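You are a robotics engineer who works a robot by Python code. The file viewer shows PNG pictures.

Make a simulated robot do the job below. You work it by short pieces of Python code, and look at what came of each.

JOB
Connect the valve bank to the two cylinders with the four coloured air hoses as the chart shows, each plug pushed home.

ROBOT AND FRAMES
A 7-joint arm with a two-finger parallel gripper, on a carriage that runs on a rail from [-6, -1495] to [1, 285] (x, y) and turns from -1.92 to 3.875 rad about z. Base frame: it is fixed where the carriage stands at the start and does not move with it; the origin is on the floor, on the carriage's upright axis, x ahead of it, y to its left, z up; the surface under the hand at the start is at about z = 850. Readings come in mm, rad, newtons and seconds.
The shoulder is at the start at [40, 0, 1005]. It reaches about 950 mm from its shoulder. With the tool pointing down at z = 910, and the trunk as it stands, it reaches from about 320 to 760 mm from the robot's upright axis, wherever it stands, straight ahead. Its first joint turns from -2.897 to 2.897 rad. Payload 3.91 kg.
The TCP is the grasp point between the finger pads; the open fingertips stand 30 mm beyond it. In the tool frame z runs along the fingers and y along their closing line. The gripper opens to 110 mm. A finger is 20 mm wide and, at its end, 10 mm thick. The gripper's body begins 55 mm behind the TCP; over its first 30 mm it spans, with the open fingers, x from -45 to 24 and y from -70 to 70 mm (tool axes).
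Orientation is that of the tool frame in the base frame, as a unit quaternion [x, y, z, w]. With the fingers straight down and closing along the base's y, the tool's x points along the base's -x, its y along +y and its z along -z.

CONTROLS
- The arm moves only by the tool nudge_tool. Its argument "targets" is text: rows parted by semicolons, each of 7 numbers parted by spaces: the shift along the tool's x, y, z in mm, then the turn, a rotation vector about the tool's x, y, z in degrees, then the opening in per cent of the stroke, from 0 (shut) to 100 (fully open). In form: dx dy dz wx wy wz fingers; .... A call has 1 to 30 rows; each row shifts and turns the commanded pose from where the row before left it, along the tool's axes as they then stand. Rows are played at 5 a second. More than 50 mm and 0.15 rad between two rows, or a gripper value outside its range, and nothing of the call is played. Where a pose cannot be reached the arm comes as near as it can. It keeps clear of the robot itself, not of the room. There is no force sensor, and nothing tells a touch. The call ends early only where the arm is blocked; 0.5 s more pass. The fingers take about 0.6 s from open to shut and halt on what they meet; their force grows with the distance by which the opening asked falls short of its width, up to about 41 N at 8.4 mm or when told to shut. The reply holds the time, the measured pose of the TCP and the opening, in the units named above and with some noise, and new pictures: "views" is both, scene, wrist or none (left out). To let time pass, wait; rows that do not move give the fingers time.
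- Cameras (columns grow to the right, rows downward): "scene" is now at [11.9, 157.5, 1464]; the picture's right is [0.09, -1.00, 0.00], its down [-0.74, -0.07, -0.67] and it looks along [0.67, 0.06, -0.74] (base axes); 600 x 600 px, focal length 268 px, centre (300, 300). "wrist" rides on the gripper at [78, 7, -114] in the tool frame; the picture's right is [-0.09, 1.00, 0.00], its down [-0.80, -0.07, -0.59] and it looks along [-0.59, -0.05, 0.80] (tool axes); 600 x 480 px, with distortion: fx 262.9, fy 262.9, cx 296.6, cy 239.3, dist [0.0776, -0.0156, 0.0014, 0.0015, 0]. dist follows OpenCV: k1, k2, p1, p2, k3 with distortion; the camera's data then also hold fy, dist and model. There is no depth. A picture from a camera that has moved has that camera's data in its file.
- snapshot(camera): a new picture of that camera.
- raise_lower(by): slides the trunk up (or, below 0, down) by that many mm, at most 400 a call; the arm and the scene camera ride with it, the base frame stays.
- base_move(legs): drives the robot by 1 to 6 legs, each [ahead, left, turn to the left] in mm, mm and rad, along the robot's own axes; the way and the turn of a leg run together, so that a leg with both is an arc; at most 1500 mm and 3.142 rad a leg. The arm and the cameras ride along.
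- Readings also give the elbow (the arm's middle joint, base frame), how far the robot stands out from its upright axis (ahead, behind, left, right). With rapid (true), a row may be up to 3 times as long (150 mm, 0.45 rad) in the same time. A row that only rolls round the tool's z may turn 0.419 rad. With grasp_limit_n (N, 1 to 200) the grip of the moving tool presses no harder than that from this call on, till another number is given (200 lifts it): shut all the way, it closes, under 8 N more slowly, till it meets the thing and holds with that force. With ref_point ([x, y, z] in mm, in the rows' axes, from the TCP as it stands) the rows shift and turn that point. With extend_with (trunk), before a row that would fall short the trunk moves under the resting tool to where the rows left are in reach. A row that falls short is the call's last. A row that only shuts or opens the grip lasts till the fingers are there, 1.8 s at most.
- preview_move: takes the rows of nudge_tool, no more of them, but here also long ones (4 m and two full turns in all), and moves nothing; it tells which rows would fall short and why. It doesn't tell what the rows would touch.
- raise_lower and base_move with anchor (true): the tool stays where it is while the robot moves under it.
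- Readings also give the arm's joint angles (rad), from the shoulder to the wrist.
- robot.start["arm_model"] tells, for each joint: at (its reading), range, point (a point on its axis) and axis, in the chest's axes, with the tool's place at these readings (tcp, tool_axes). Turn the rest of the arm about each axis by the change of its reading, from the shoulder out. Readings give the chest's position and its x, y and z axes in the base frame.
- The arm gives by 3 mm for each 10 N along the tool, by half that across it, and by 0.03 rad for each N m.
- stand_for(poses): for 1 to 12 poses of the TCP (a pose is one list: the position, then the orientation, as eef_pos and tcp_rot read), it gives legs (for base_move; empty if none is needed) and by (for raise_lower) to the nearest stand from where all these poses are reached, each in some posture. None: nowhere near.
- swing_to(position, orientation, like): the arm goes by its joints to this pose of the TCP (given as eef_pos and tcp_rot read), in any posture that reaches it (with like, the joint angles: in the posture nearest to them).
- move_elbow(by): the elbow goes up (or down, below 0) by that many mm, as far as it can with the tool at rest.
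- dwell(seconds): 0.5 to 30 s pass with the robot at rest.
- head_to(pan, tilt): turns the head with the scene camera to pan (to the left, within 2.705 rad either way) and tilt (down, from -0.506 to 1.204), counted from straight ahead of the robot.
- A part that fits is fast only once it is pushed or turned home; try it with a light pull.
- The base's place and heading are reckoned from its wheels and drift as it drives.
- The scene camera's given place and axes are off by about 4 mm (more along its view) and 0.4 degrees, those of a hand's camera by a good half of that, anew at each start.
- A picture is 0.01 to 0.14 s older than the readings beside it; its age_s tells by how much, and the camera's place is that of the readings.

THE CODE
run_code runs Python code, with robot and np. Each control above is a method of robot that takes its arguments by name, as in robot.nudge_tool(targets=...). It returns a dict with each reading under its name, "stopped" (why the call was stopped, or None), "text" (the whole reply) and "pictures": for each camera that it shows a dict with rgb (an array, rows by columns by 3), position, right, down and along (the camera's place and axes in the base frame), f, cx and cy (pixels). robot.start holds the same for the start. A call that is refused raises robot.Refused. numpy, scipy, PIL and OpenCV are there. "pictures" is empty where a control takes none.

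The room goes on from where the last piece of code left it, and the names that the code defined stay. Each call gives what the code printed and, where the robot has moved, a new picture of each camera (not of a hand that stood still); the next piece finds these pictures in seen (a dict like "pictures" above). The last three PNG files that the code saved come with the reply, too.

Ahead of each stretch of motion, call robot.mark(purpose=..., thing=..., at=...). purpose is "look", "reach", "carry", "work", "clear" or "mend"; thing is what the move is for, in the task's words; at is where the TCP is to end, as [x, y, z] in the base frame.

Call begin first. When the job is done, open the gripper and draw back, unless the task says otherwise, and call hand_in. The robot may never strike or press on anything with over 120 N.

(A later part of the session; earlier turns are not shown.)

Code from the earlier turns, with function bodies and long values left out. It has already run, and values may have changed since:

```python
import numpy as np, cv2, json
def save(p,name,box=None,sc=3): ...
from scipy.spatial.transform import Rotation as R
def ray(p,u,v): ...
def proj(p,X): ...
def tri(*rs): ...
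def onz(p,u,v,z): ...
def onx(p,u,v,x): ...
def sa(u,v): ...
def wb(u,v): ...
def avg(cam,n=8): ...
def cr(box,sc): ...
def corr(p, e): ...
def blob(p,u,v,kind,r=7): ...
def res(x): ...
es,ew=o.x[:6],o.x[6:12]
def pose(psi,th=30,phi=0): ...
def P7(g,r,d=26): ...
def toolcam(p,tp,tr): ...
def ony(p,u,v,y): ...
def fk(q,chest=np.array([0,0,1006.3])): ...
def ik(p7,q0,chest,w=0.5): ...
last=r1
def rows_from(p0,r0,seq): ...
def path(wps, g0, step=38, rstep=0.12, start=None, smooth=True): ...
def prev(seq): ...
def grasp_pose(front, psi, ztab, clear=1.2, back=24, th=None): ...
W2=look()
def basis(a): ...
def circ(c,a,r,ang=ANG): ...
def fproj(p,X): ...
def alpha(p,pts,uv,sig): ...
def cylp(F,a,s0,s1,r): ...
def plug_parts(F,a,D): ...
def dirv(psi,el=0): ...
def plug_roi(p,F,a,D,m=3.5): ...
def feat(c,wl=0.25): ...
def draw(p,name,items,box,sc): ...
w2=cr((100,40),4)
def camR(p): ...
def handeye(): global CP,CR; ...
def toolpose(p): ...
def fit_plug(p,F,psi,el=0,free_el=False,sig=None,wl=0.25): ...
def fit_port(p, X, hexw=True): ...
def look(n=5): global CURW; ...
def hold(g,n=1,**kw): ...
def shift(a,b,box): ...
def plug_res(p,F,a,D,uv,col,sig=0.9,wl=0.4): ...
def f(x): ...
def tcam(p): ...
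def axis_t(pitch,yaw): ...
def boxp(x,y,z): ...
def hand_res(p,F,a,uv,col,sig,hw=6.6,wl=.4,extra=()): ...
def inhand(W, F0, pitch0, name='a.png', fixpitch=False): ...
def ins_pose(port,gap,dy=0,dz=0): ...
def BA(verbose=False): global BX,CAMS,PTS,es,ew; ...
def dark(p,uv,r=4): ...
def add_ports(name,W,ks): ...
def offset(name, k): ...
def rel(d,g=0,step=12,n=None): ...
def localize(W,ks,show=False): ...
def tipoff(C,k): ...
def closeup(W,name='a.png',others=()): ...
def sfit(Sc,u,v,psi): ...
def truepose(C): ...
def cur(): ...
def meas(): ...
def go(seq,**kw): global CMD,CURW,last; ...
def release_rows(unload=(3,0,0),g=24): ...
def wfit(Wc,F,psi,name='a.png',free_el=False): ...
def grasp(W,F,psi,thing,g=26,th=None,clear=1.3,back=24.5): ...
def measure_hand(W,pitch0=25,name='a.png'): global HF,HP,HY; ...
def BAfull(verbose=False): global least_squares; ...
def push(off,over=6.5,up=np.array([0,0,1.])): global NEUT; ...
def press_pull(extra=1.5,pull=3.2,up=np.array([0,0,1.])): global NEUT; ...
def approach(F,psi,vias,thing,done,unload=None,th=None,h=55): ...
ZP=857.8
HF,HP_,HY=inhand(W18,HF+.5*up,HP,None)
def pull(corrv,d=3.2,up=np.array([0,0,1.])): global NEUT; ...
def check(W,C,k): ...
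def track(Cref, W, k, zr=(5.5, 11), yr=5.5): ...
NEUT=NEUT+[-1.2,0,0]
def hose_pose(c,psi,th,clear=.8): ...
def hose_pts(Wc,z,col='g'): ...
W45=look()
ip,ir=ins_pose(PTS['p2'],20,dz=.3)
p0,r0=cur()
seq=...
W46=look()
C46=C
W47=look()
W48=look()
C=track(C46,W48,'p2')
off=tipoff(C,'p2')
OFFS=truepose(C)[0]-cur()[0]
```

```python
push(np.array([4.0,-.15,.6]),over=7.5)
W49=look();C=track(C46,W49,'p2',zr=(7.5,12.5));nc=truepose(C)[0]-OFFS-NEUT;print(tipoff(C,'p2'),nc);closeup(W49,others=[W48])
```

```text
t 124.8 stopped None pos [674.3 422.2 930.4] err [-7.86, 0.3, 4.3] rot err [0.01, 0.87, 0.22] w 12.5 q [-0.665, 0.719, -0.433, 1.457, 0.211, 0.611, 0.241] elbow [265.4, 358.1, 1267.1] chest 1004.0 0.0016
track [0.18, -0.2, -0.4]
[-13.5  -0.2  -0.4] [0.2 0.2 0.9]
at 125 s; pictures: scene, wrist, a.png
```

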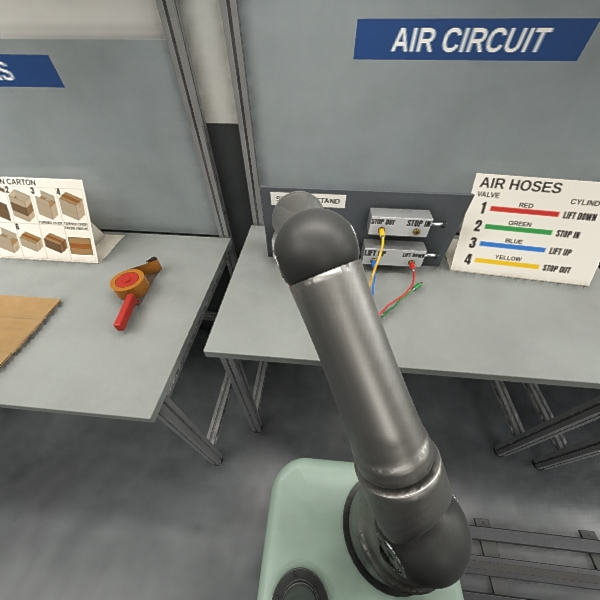

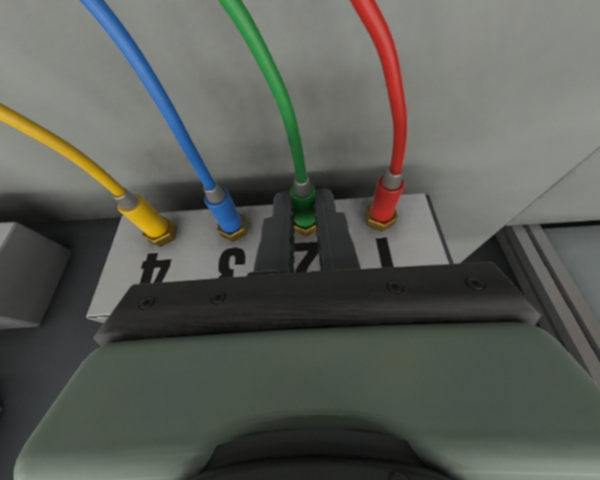

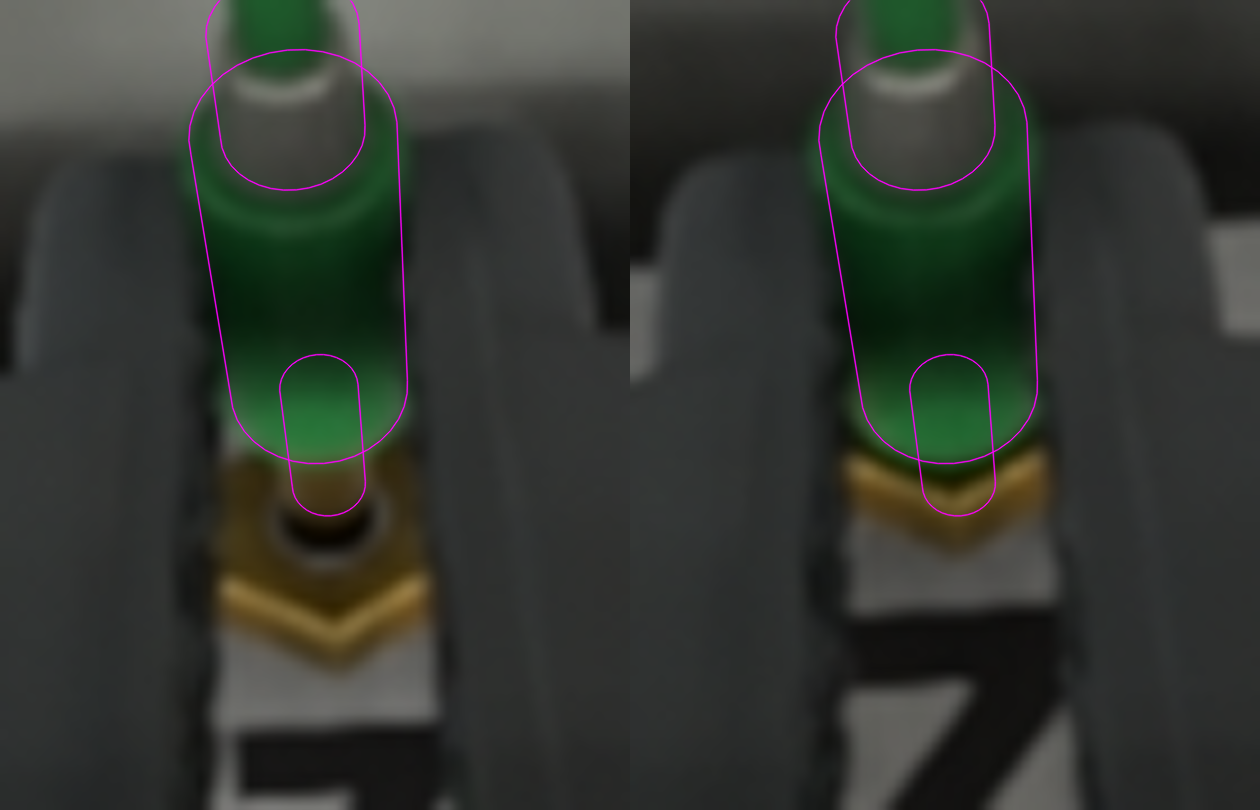

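```python
robot.mark(purpose="work",thing="light pull on green plug in port 2",at=meas()[0].tolist())
pull([0,.1,.7],d=4.2)
W50=look();print(shift(W49,W50,(298,224,313,240)));closeup(W50,others=[W49])
S11=avg('scene',8);save(S11,'b.png',(365,245,445,325),14);S11c=corr(S11,es)
```

```text
t 125.4 stopped None pos [674.1 421.4 930.3] err [3.7, -0.61, 0.87] rot err [0.22, -0.29, 0.33] w 12.5 q [-0.675, 0.703, -0.438, 1.487, 0.208, 0.574, 0.244] elbow [267.3, 357.2, 1272.1] chest 1004.0 -0.0008
[0.10999999940395355, 0.10999999940395355]
at 125 s; pictures: scene, wrist, a.png, b.png
```

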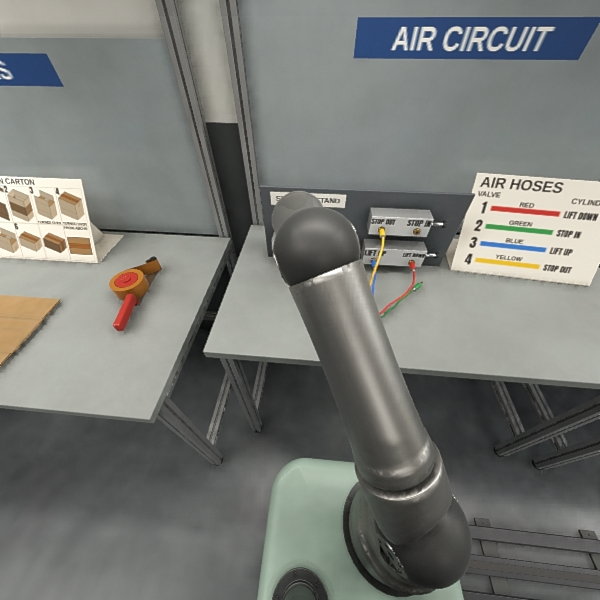

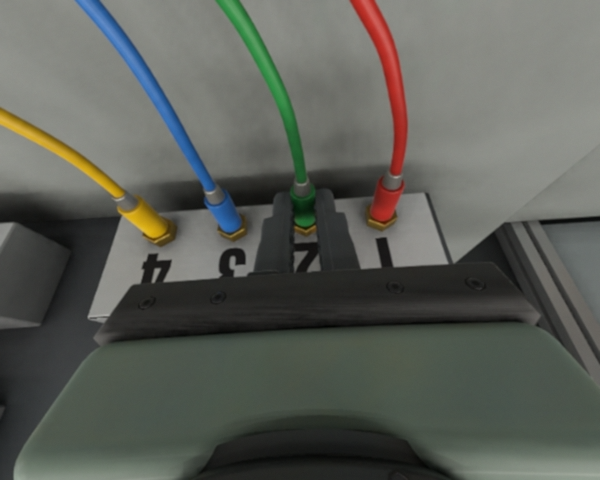

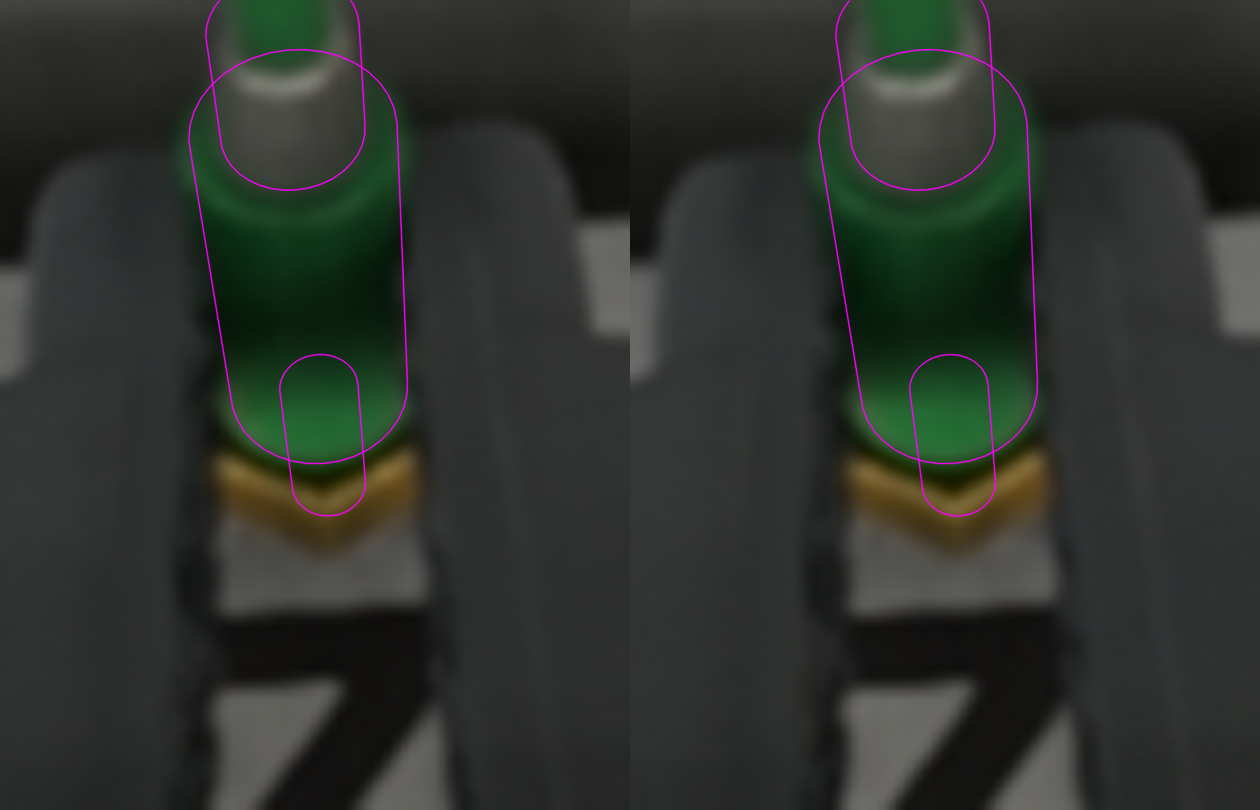

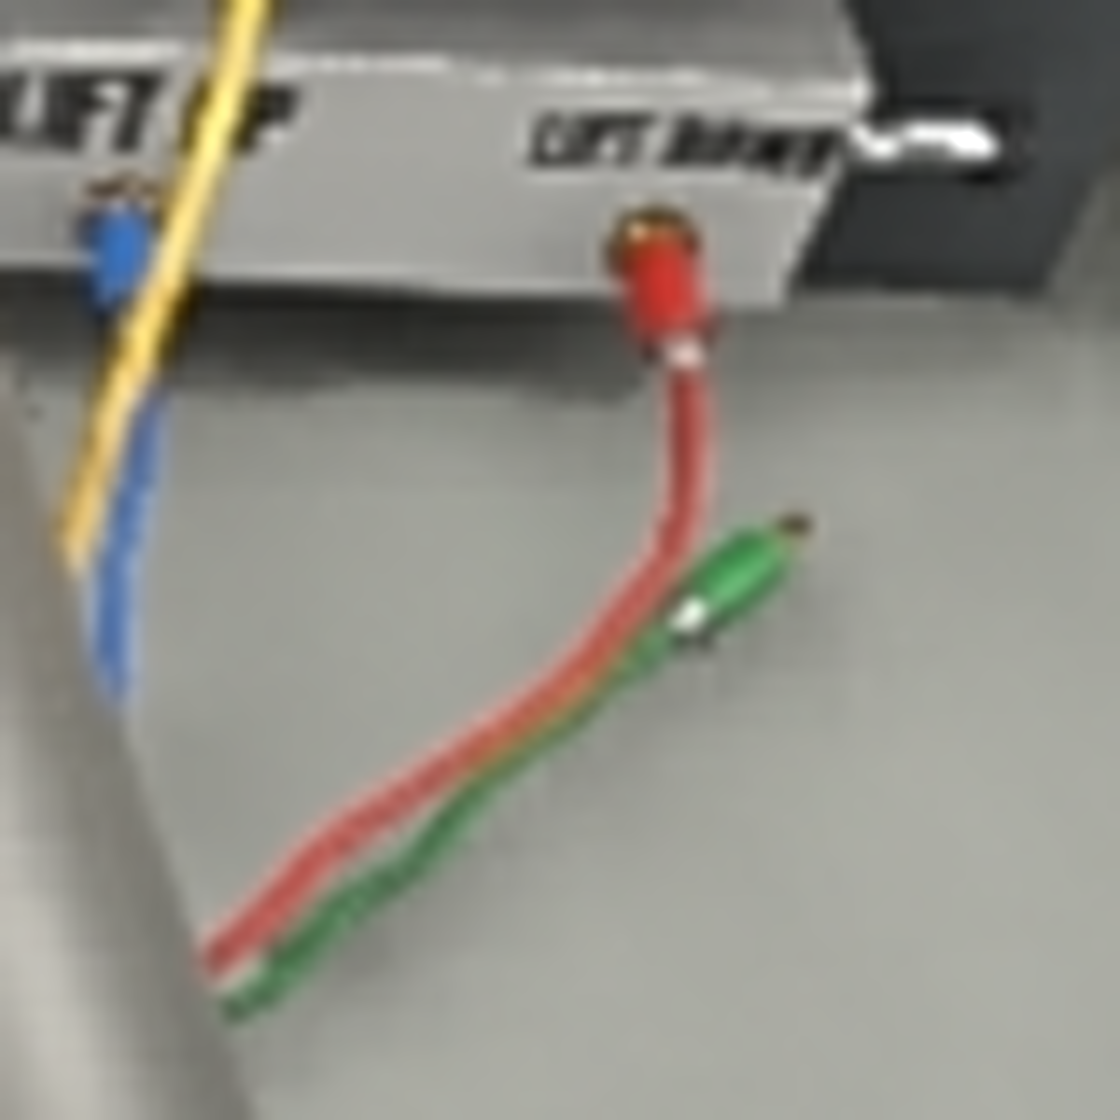

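```python
s11=cr((365,245),14)
FgA,pgA=sfit(S11c,*s11(740,572),-42);print(FgA,pgA,onz(S11c,*s11(690,615),ZP),onz(S11c,*s11(800,520),ZP))
h=dirv(pgA);l=np.array([-h[1],h[0],0])
for q,z in [((685,400),903.5),((688,480),902),((672,555),899),((620,635),896),((560,700),893),((440,780),890),((320,850),890),((210,965),890)]:
    for zz in(z,z-10):
        X=onz(S11c,*s11(*q),zz);print(X,'along',round((X-FgA)@h),'left',round((X-FgA)@l),end=' | ')
    print()
gp,gr=grasp_pose(FgA,pgA,850.3,back=24.5)
B=gp+gr.apply(boxp((-45,24),(-56,56),(-55,-85)));print(B)
```

```text
[646.6  29.2 856.9] -34.24312053648583 [628.6  49.  857.8] [661.6  18.  857.8]
[649.3  60.2 903.5] along -15 left 27 | [660.5  55.  893.5] along -3 left 29 | 
[625.3  63.7 902. ] along -37 left 17 | [636.1  58.6 892. ] along -25 left 18 | 
[604.9  70.  899. ] along -57 left 10 | [615.3  65.  889. ] along -46 left 12 | 
[583.1  83.9 896. ] along -83 left 9 | [593.   79.2 886. ] along -72 left 11 | 
[566.1  98.2 893. ] along -105 left 12 | [575.7  93.8 883. ] along -95 left 14 | 
[544.3 125.2 890. ] along -139 left 22 | [553.5 121.2 880. ] along -129 left 24 | 
[523.3 152.1 890. ] along -171 left 32 | [532.1 148.6 880. ] along -162 left 34 | 
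[491.5 177.4 890. ] along -212 left 35 | [499.7 174.4 880. ] along -203 left 37 | 
[[606.3 -11.2 951.8]
 [595.9  -4.  979. ]
 [669.4  81.4 951.8]
 [658.9  88.6 979. ]
 [554.6  24.  922.6]
 [544.2  31.2 949.8]
 [617.7 116.6 922.6]
 [607.2 123.7 949.8]]
at 125 s; pictures: none, as the robot has not moved
```

```python
NEUT=NEUT+[-.5,0,0]
gp,gr=grasp_pose(FgA,-34,850.3,back=23,th=22);pre=gp+[0,0,88]+6*dirv(-34)
p,r=cur();rows,st=release_rows(NEUT-p);out=st[0]-34*st[1].apply([0,0,1.])
seq=path([(out,st[1],24),(np.array([575,340,1045.]),pose(-6,25),24),(np.array([560,160,1075.]),pose(-22,23),24),(np.array([608,58,1025.]),pose(-32,22),24),(pre,gr,24)],24,start=st,step=34,rstep=.125)
print(len(seq),robot.preview_move(targets=rows_from(*cur(),rows+seq))['text'],pre)
robot.mark(purpose="clear",thing="green hose plug in port 2",at=out.tolist());go(rows)
robot.mark(purpose="reach",thing="green hose second plug",at=gp.tolist());go(seq)
W51=look();W51c=corr(W51,ew);FgA,pgA,el=wfit(W51c,FgA,pgA,free_el=True)
save(W51,'b.png',(150,0,480,290),4)
```

```text
19 every row is in reach [630.9  39.8 971.1]
t 126.5 stopped None pos [672.1 421.2 929.9] err [-2.02, -0.8, 1.48] rot err [0.17, 0.16, 0.36] w 26.6 q [-0.672, 0.705, -0.435, 1.485, 0.208, 0.583, 0.241] elbow [263.5, 356.5, 1270.5] chest 1003.7 0.0
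t 130.7 stopped None pos [631.3  39.2 969.6] err [0.4, -0.58, -1.49] rot err [0.38, -0.21, 0.43] w 26.6 q [-0.257, 0.586, -0.672, 1.637, 0.387, 0.679, 0.066] elbow [274.9, 235.3, 1304.5] chest 1006.2 0.0001
plug [652.1  26.4 857.8] -45.1 -3.8
at 131 s; pictures: scene, wrist, a.png, b.png
```

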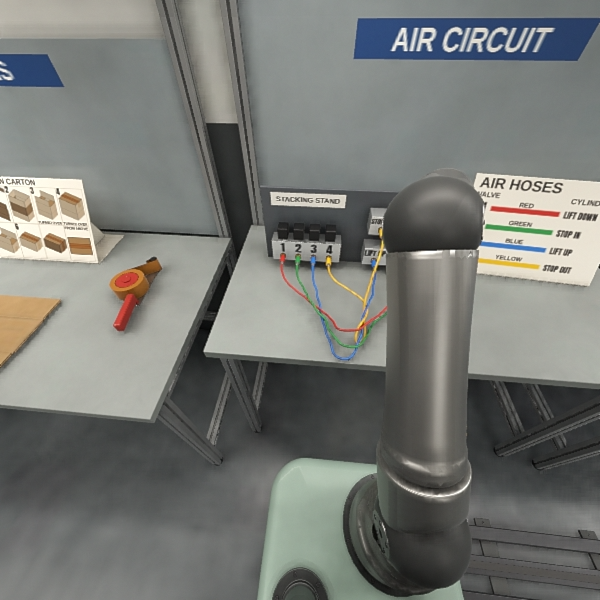

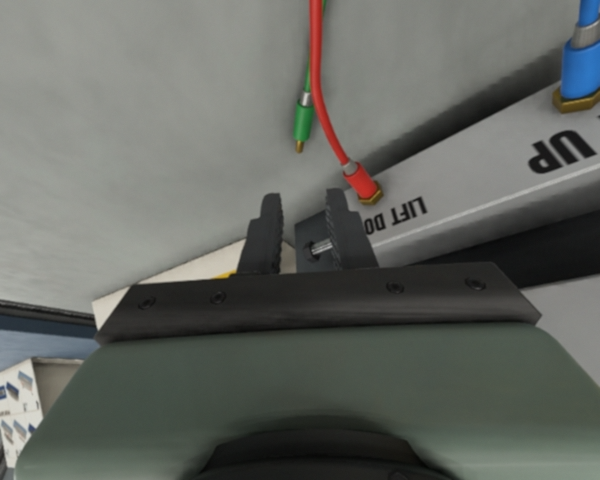

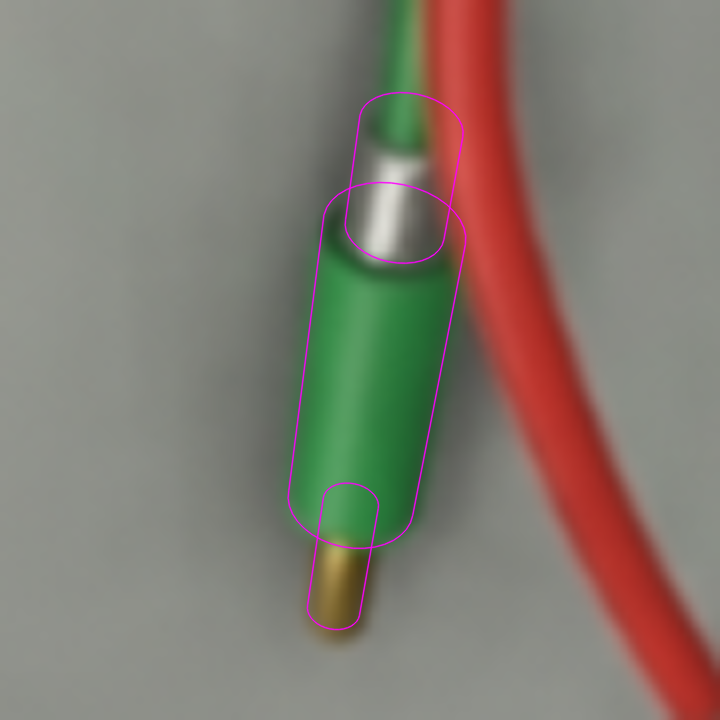

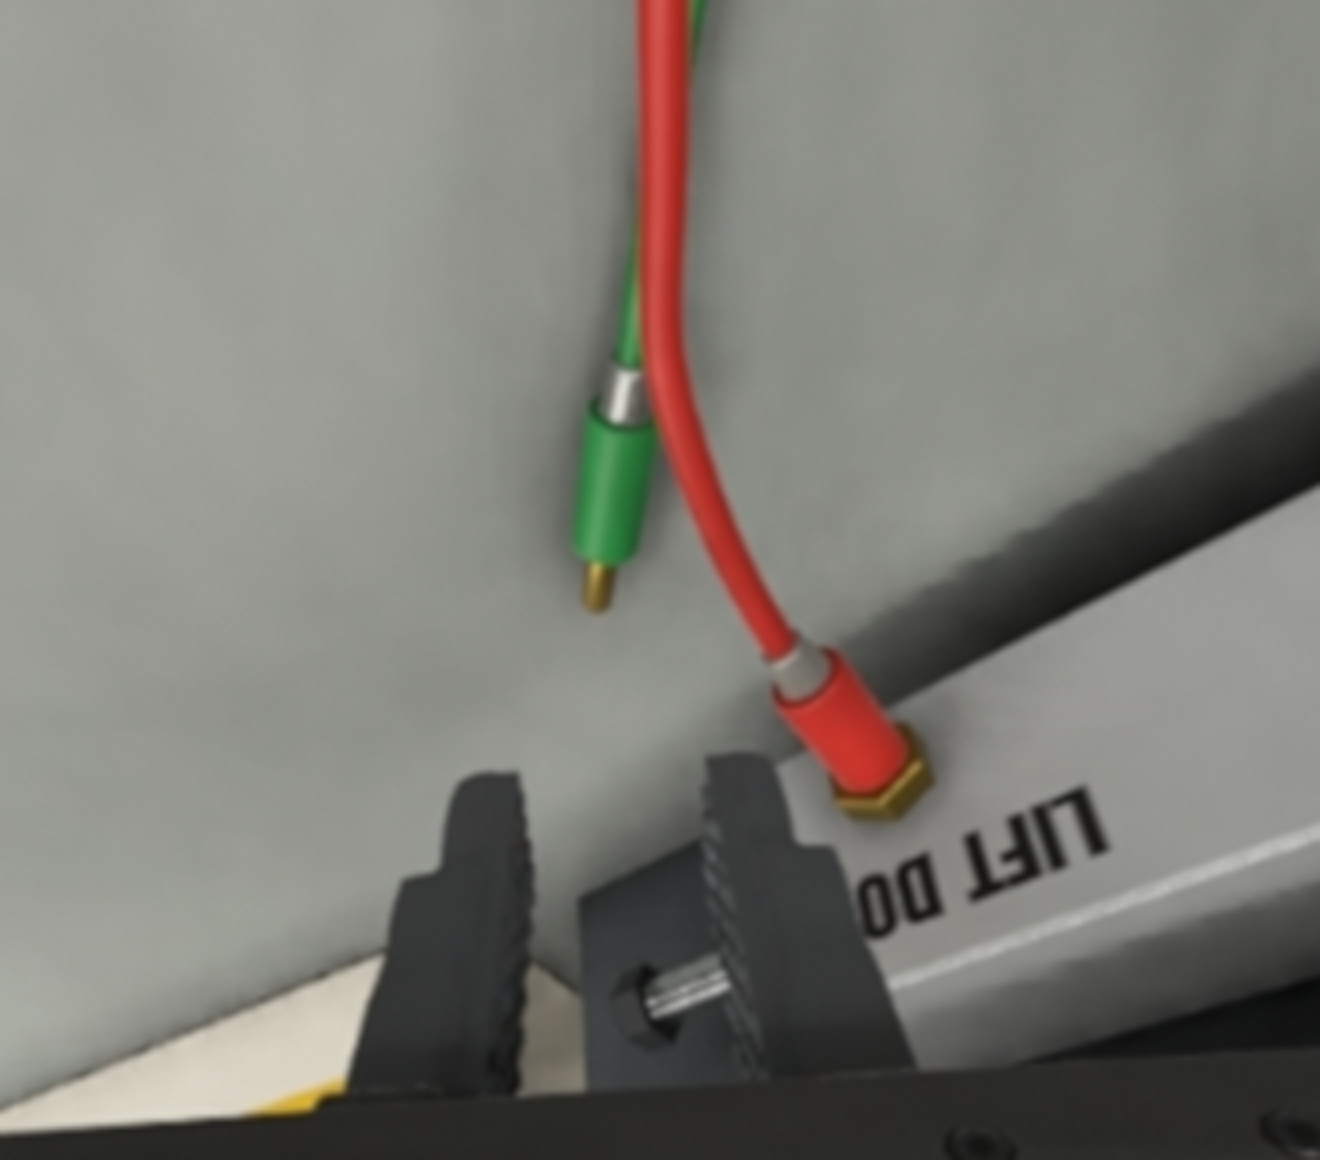

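```python
im=W51['rgb'];RED=[]
rows_=list(range(2,160,6));wd=[];cu=[]
for v in rows_:
    s_=np.clip(im[v-1:v+2,295:365,0]-im[v-1:v+2,295:365,1],0,None).mean(0)
    pk=s_.max();idx=np.nonzero(s_>pk*.5)[0];a,b=idx[0],idx[-1]
    a=a-(s_[a]-pk*.5)/(s_[a]-s_[a-1]);b=b+(s_[b]-pk*.5)/(s_[b]-s_[b+1]);wd.append(b-a);cu.append(295+(a+b)/2)
wd=np.array(wd);cu=np.array(cu);wd=wd/np.sqrt(1+np.gradient(cu,6)**2)
zc=(np.array([655,57.3,903.7])-W51c['position'])@W51c['along'];k=np.mean(wd[-3:])*zc*.985;print('dia',k/262.9)
for v,u,w in zip(rows_,cu,wd):
    o,d=ray(W51c,u,v);r2=((u-296.6)**2+(v-239.3)**2)/262.9**2;RED.append(o+d*(k*(1+.0776*r2)/w)/(d@W51c['along']))
RED=np.array(RED);FgA,pgA,_=wfit(W51c,FgA,pgA,None)
h=dirv(pgA);l=np.array([-h[1],h[0],0])
for X in RED[::-2]: print(X,'along',round((X-FgA)@h),'left',round((X-FgA)@l))
```

```text
dia 5.645879446710516
plug [652.1  25.9 857.8] -42.2 -0.0
[656.1  57.2 904.5] along -18 left 26
[647.7  57.3 900.2] along -24 left 20
[638.4  58.7 898.6] along -32 left 15
[628.9  60.9 899. ] along -41 left 10
[620.2  63.6 899.9] along -49 left 6
[611.9  66.5 902.1] along -57 left 3
[612.8  66.  888.3] along -56 left 3
[608.9  68.5 884.8] along -61 left 2
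[603.2  72.4 886.5] along -68 left 2
[597.7  76.2 889. ] along -74 left 1
[591.8  79.9 893.6] along -81 left -1
[588.8  82.2 891.1] along -85 left -1
[586.   84.2 888.1] along -88 left -1
[583.5  86.2 884.8] along -91 left -2
at 131 s; pictures: none, as the robot has not moved
```

```python
T2=tcam(W2)
for n,q in {'tip outer':(985,603),'step in':(1013,683),'step out':(1052,688),'mid':(1085,790),'base':(1138,907)}.items():
    X=onx(T2,*w2(*q),9.5);print(n,np.round(X,1),'thick',round(X[1]-15.4,1))
# refit the plug with the red pixels left out
_roi=plug_roi
def plug_roi(p,F,a,D,m=3.5):
    uv,c=_roi(p,F,a,D,m);red=cv2.dilate((p['rgb'][...,0]-p['rgb'][...,1]>45).astype(np.uint8),np.ones((5,5)))
    k=red[uv[:,1].astype(int),uv[:,0].astype(int)]==0;return uv[k],c[k]
FgA,pgA,el=wfit(W51c,FgA,pgA,'a.png',free_el=True);FgA,pgA,el=wfit(W51c,FgA,pgA,None)
plug_roi=_roi
def boxdist(P_,lo,hi): return np.linalg.norm(np.maximum(np.maximum(lo-P_,P_-hi),0),axis=1)+np.minimum(np.max(np.maximum(lo-P_,P_-hi),axis=1),0)
rp=np.vstack([circ(PTS['LD']-[s_,0,0],np.array([1.,0,0]),7 if s_<=30 else 4.8) for s_ in np.arange(0,40.1,2)])
rh=np.array([[659,57.1,903.7],[653,57.2,903],[647.7,57.3,902],[643,57.9,901],[638.4,58.7,900],[633,59.8,899],[628.9,60.9,898.5],[620.2,63.6,897],[612,66.5,895],[603,72.4,892]])
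for th in(18,22,25):
  for sk in(0,8,14):
    for ph in(0,4):
        r=R.from_rotvec(dirv(pgA+sk)*np.radians(ph))*pose(pgA+sk,th);G=FgA-15*dirv(pgA);G[2]=ZP
        p=G-r.apply([0,0,0]);c=G-8.5*dirv(pgA+sk);c[2]=851.8+21*np.sin(np.radians(ph));p=c-r.apply([10,0,30])
        w=14+18*np.sin(np.radians(sk))+5;lo=np.array([-10,w/2,-55]);hi=np.array([10,w/2+16,8])
        Lh=r.inv().apply(rh-p);m=np.abs(Lh[:,0])<13
        print(th,sk,ph,'w',round(w),'plug clear',round(boxdist(r.inv().apply(rp-p),lo,hi).min(),1),'hose push',round((hi[1]+3-Lh[m,1]).max(),1))
```

```text
tip outer [ 9.5 25.4 25.5] thick 10.0
step in [ 9.5 25.5  2.2] thick 10.1
step out [ 9.5 30.   0.2] thick 14.6
mid [  9.5  29.2 -21.8] thick 13.8
base [  9.5  29.8 -40.8] thick 14.4
plug [652.1  26.5 857.8] -45.1 -3.7
plug [652.6  25.9 857.8] -45.6 -0.0
18 0 0 w 19 plug clear -0.2 hose push 21.0
18 0 4 w 19 plug clear 1.3 hose push 15.6
18 8 0 w 22 plug clear 1.8 hose push 18.6
18 8 4 w 22 plug clear 2.6 hose push 15.5
18 14 0 w 23 plug clear 4.1 hose push 16.9
18 14 4 w 23 plug clear 4.2 hose push 13.8
22 0 0 w 19 plug clear 1.8 hose push 21.0
22 0 4 w 19 plug clear 3.0 hose push 17.8
22 8 0 w 22 plug clear 4.5 hose push 18.6
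22 8 4 w 22 plug clear 4.8 hose push 15.5
22 14 0 w 23 plug clear 7.0 hose push 16.9
22 14 4 w 23 plug clear 6.6 hose push 13.8
25 0 0 w 19 plug clear 3.6 hose push 21.0
25 0 4 w 19 plug clear 4.4 hose push 17.8
25 8 0 w 22 plug clear 6.6 hose push 18.6
25 8 4 w 22 plug clear 6.4 hose push 15.5
25 14 0 w 23 plug clear 9.1 hose push 19.2
25 14 4 w 23 plug clear 8.4 hose push 13.8
at 131 s; pictures: a.png
```

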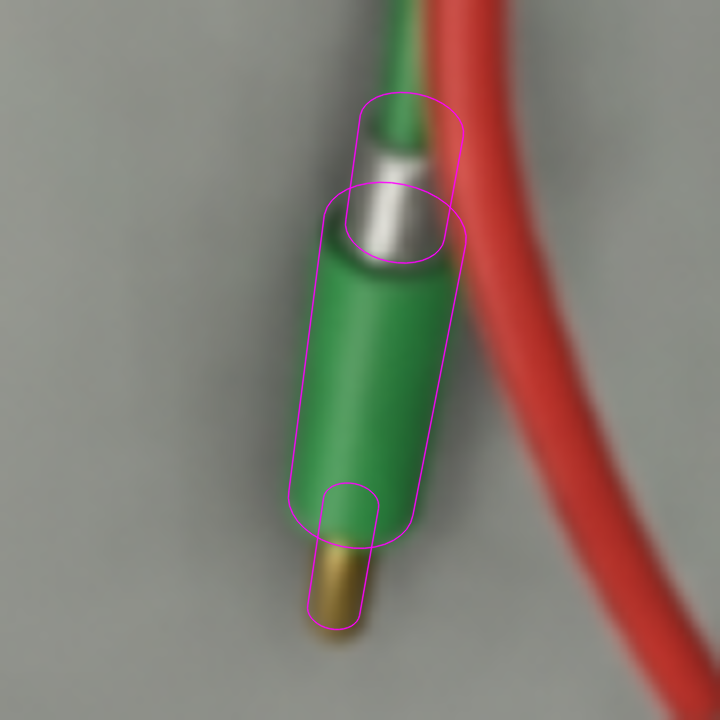

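```python
psi=-37.5;G=FgA-15*dirv(pgA);Fq=G+15*dirv(psi)
gp,gr=grasp_pose(Fq,psi,850.3,clear=1.4,back=23.5,th=24)
d=cur()[0]-toolpose(W51)[0];d[2]=(cur()[0][2]-meas()[0][2])*.5;print(d,gp)
l=np.array([-np.sin(np.radians(psi)),np.cos(np.radians(psi)),0]);g=gp+d
robot.mark(purpose="reach",thing="green hose second plug",at=gp.tolist())
seq=path([(g-17*l+[0,0,58],gr,22),(g-17*l+[0,0,27],gr,22),(g-9*l+[0,0,20],gr,22),(g-1.2*l+[0,0,18],gr,22)],24,step=11)
go(seq)
W52=look();save(W52,'a.png',(200,60,440,290),5)
```

```text
[-0.1  1.   0.7] [633.   43.7 883.2]
t 133.2 stopped None pos [632.6  42.  903. ] err [0.44, -1.67, 1.11] rot err [0.34, 0.45, 0.71] w 23.3 q [-0.253, 0.681, -0.635, 1.703, 0.431, 0.515, 0.11] elbow [298.2, 242.6, 1281.9] chest 1006.2 0.0005
at 133 s; pictures: scene, wrist, a.png
```

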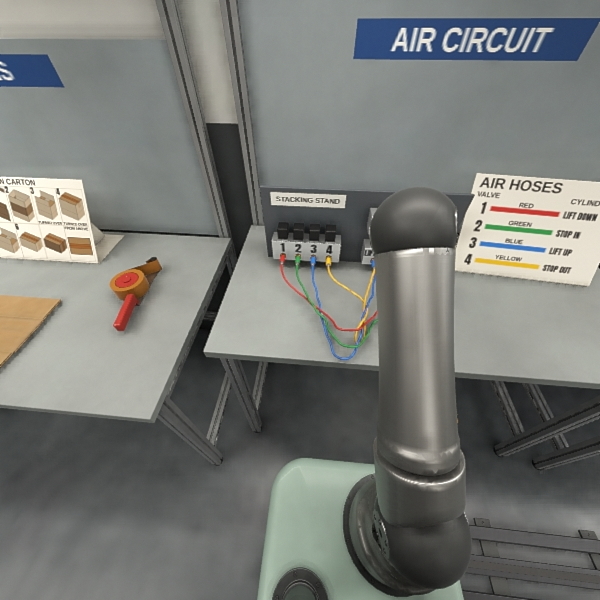

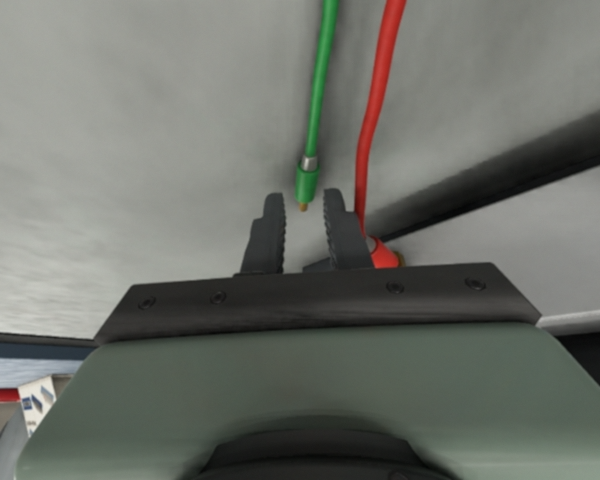

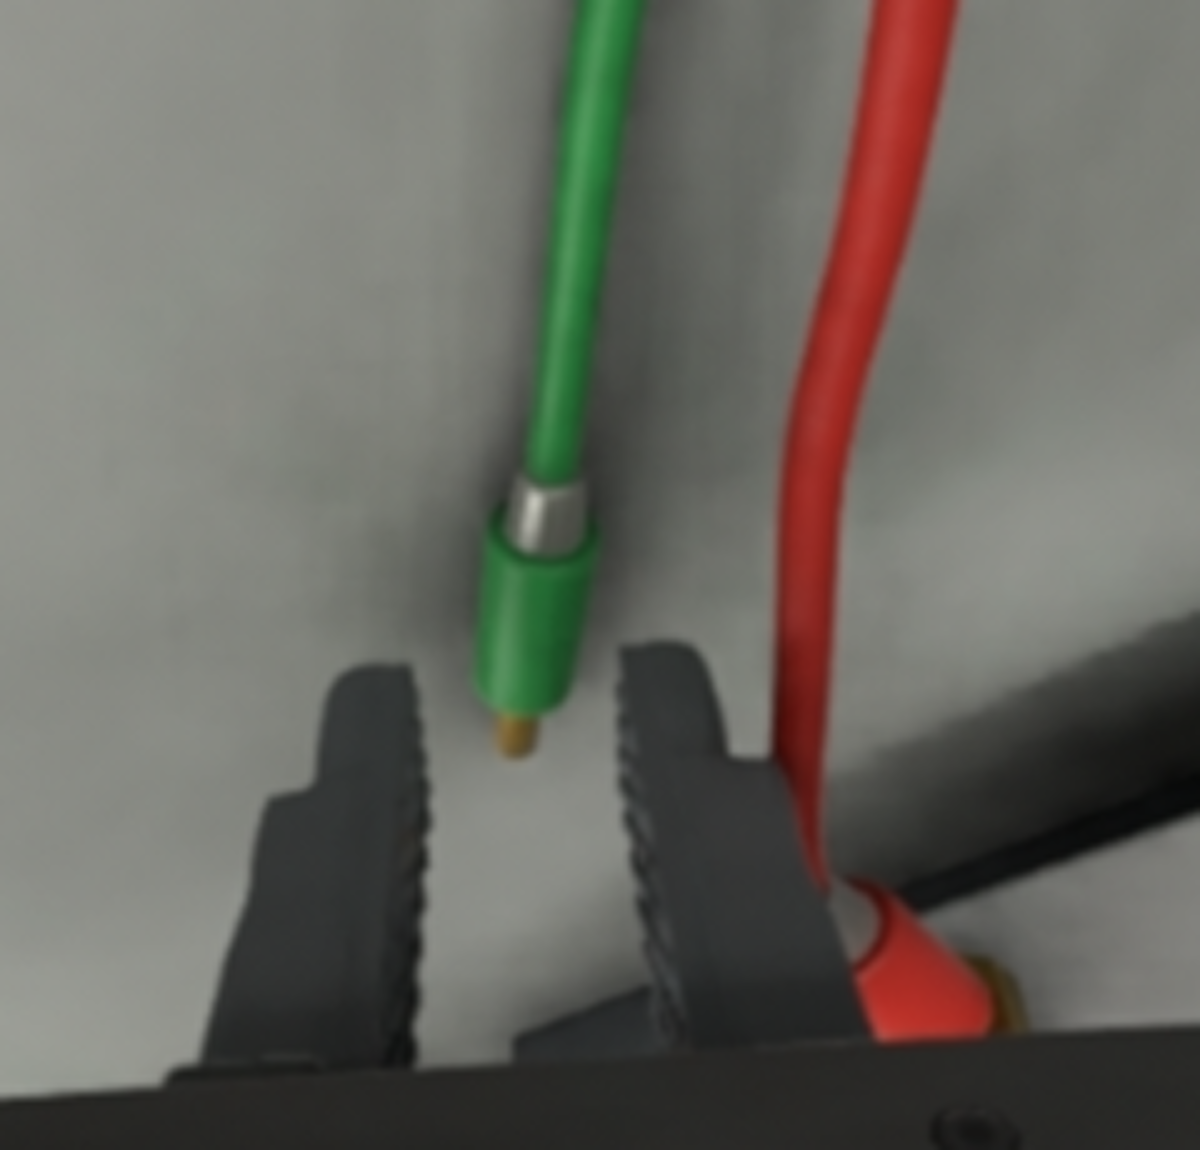

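```python
F2,p2,_=wfit(corr(W52,ew),FgA,pgA,None);tp,tr=toolpose(W52);print('plug centre in tool frame',tr.inv().apply(F2-15*dirv(p2)-tp))
g2=g-1.2*l-1.0*dirv(psi)+[0,0,-.5]
seq=[(g2+[0,0,12],gr,22),(g2+[0,0,5],gr,22),(g2+[0,0,1],gr,22),(g2,gr,22),(g2,gr,0)]
go(seq)
W53=look();measure_hand(W53,24);save(W53,'b.png',(200,60,440,290),4)
```

```text
plug [652.1  27.6 857.8] -45.3 -0.0
plug centre in tool frame [ 8.6  2.4 45.7]
t 134.4 stopped None pos [632.3  43.7 886.7] err [0.97, -0.63, 3.3] rot err [0.01, -0.21, 0.28] w 13.1 q [-0.244, 0.698, -0.616, 1.724, 0.449, 0.463, 0.108] elbow [302.2, 243.9, 1275.0] chest 1006.2 0.0003
in hand F [-10.95, -0.26, 36.03] tip [-23.72, -0.34, 42.24] pitch 25.9 yaw -0.3 slide -2.90
at 135 s; pictures: scene, wrist, a.png, b.png
```

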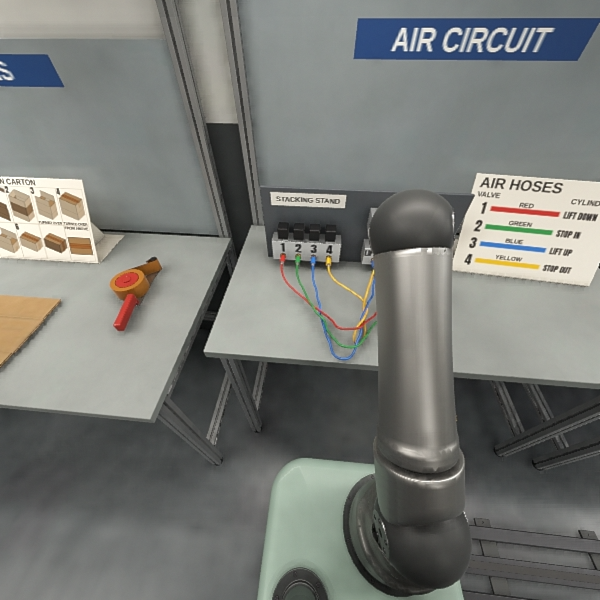

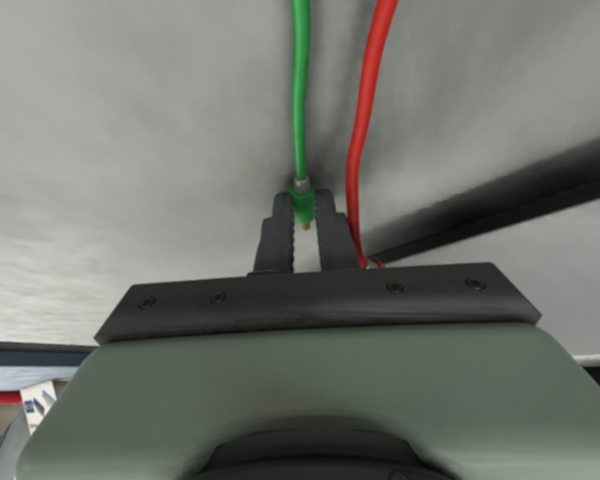

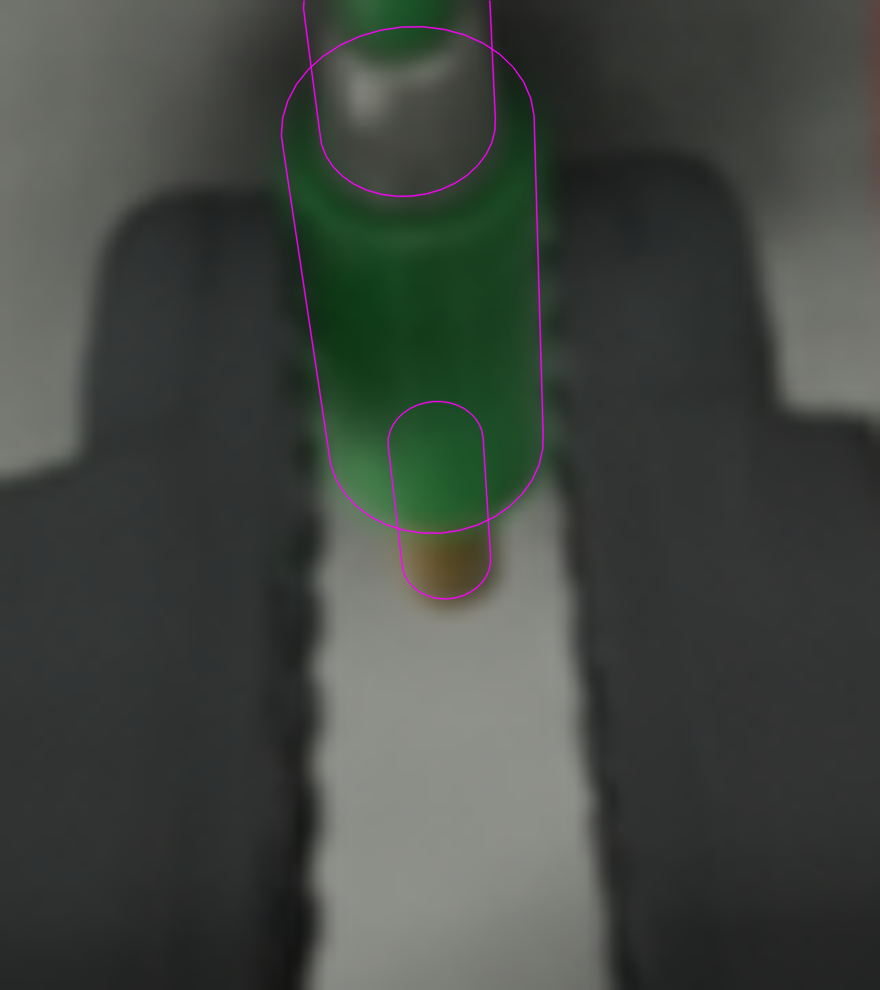

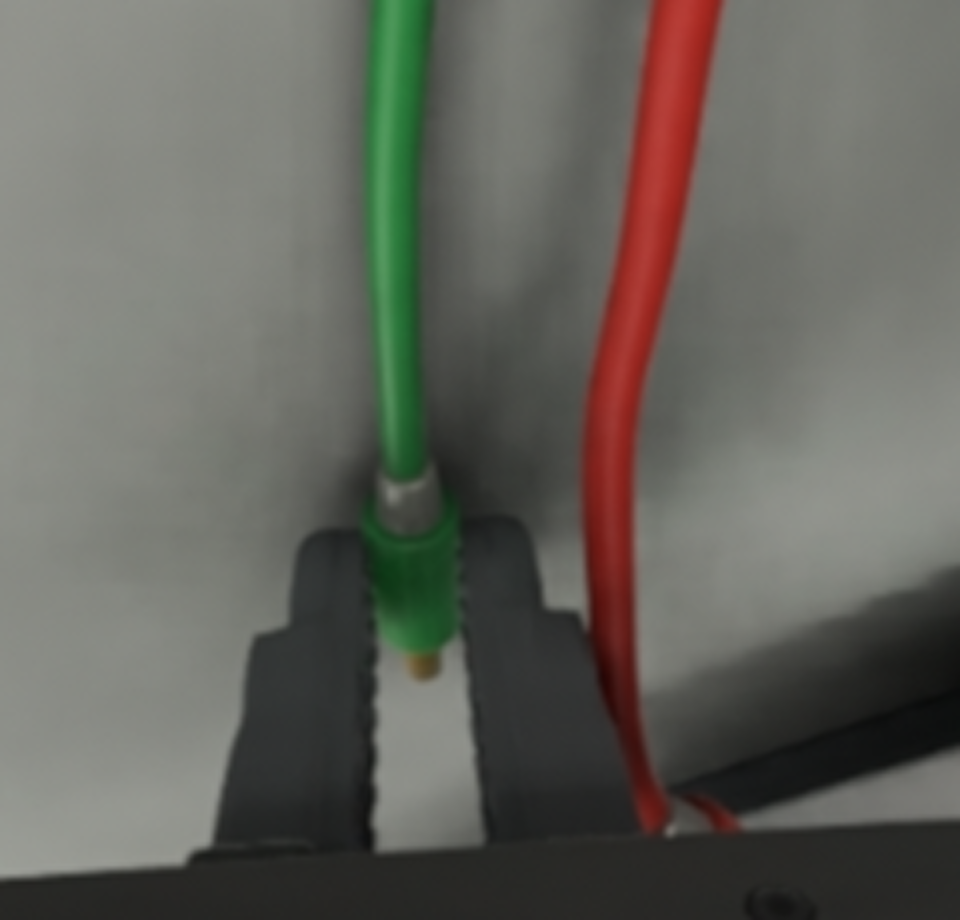

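```python
p,r=cur();q=p+[0,0,-2.5]-1.2*dirv(psi)-.8*l
robot.mark(purpose="mend",thing="deeper grip on the green hose plug",at=q.tolist())
go([(p,r,17),(q,r,17),(q,r,17),(q,r,17),(q,r,0)])
W54=look();print(toolpose(W54)[0],last['eef_pos']);measure_hand(W54,24)
```

```text
t 136.5 stopped None pos [631.2  43.9 882.2] err [1.3, -0.5, 1.31] rot err [0.34, -0.25, 0.24] w 13.1 q [-0.239, 0.7, -0.606, 1.73, 0.454, 0.454, 0.105] elbow [303.5, 240.6, 1275.0] chest 1006.2 0.0002
[631.4  43.9 882.4] [631.0, 43.9, 882.1]
in hand F [-12.92, -0.26, 32.42] tip [-25.76, -0.29, 38.49] pitch 25.3 yaw -0.1 slide -2.57
at 137 s; pictures: scene, wrist, a.png
```

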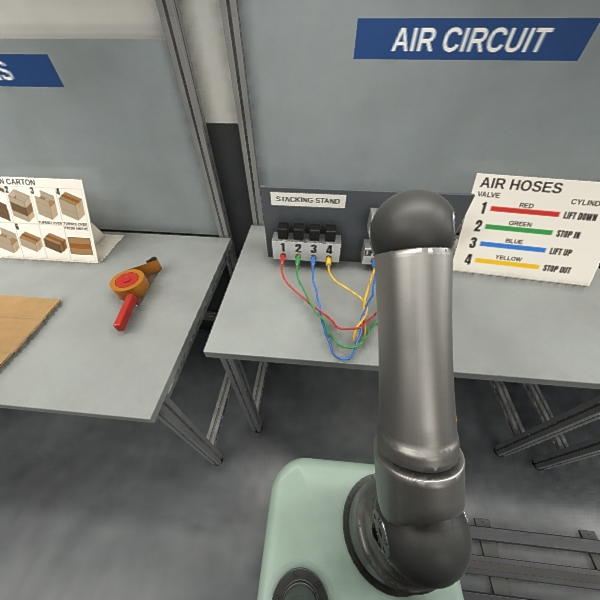

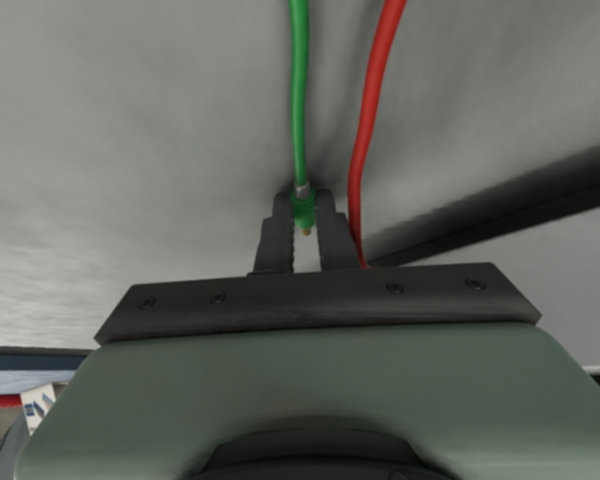

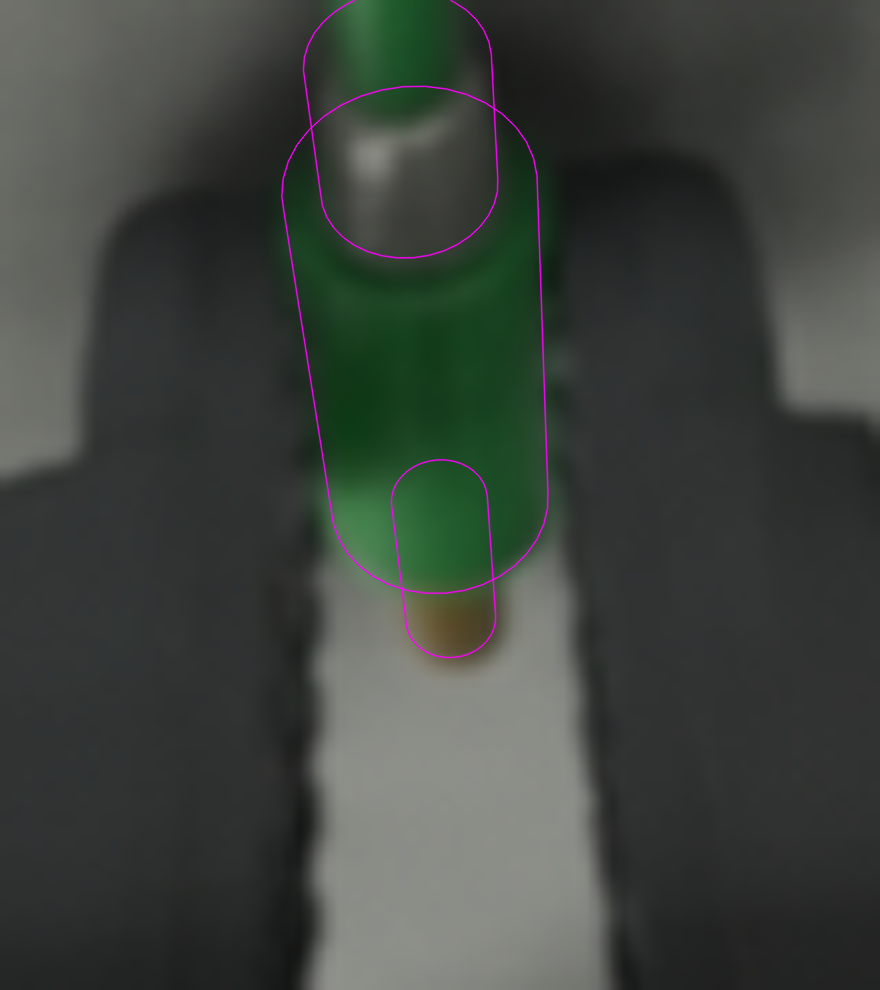

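```python
HF=HF+[-.35,.3,0];HY=.2;HP=24.5
ip,ir=ins_pose(PTS['SI'],20,dz=.3)
p0,r0=cur()
seq=path([(p0-20*l+[0,0,10],r0,0),(p0-40*l+[-2,0,55],pose(-32,24),0),(np.array([596,45,1020.]),pose(-12,24.3),0),(np.array([612,73,1043.]),pose(-2,24.5),0),(ip,ir,0)],0,step=20,rstep=.1);prev(seq)
robot.mark(purpose="carry",thing="green hose plug to STOP IN",at=ip.tolist())
go(seq)
W55=look();C=localize(W55,['SI']);off=tipoff(C,'SI');print(off,truepose(C)[0]-cur()[0]);C55=C
closeup(W55,others=[W54])
```

```text
14 every row is in reach
t 139.8 stopped None pos [ 639.5   76.8 1042.4] err [1.21, -0.27, -0.9] rot err [0.37, 0.03, 0.25] w 13.1 q [-0.065, 0.429, -0.408, 1.578, 0.407, 0.785, -0.508] elbow [229.1, 195.3, 1335.1] chest 1004.4 0.0
loc corr [0.51, -0.18, 1.09, -0.0, -0.04, -0.01] res px [-0.0, 0.0]
[18.3  1.1 -0.5] [ 1.7 -1.4  0.2]
at 140 s; pictures: scene, wrist, a.png
```

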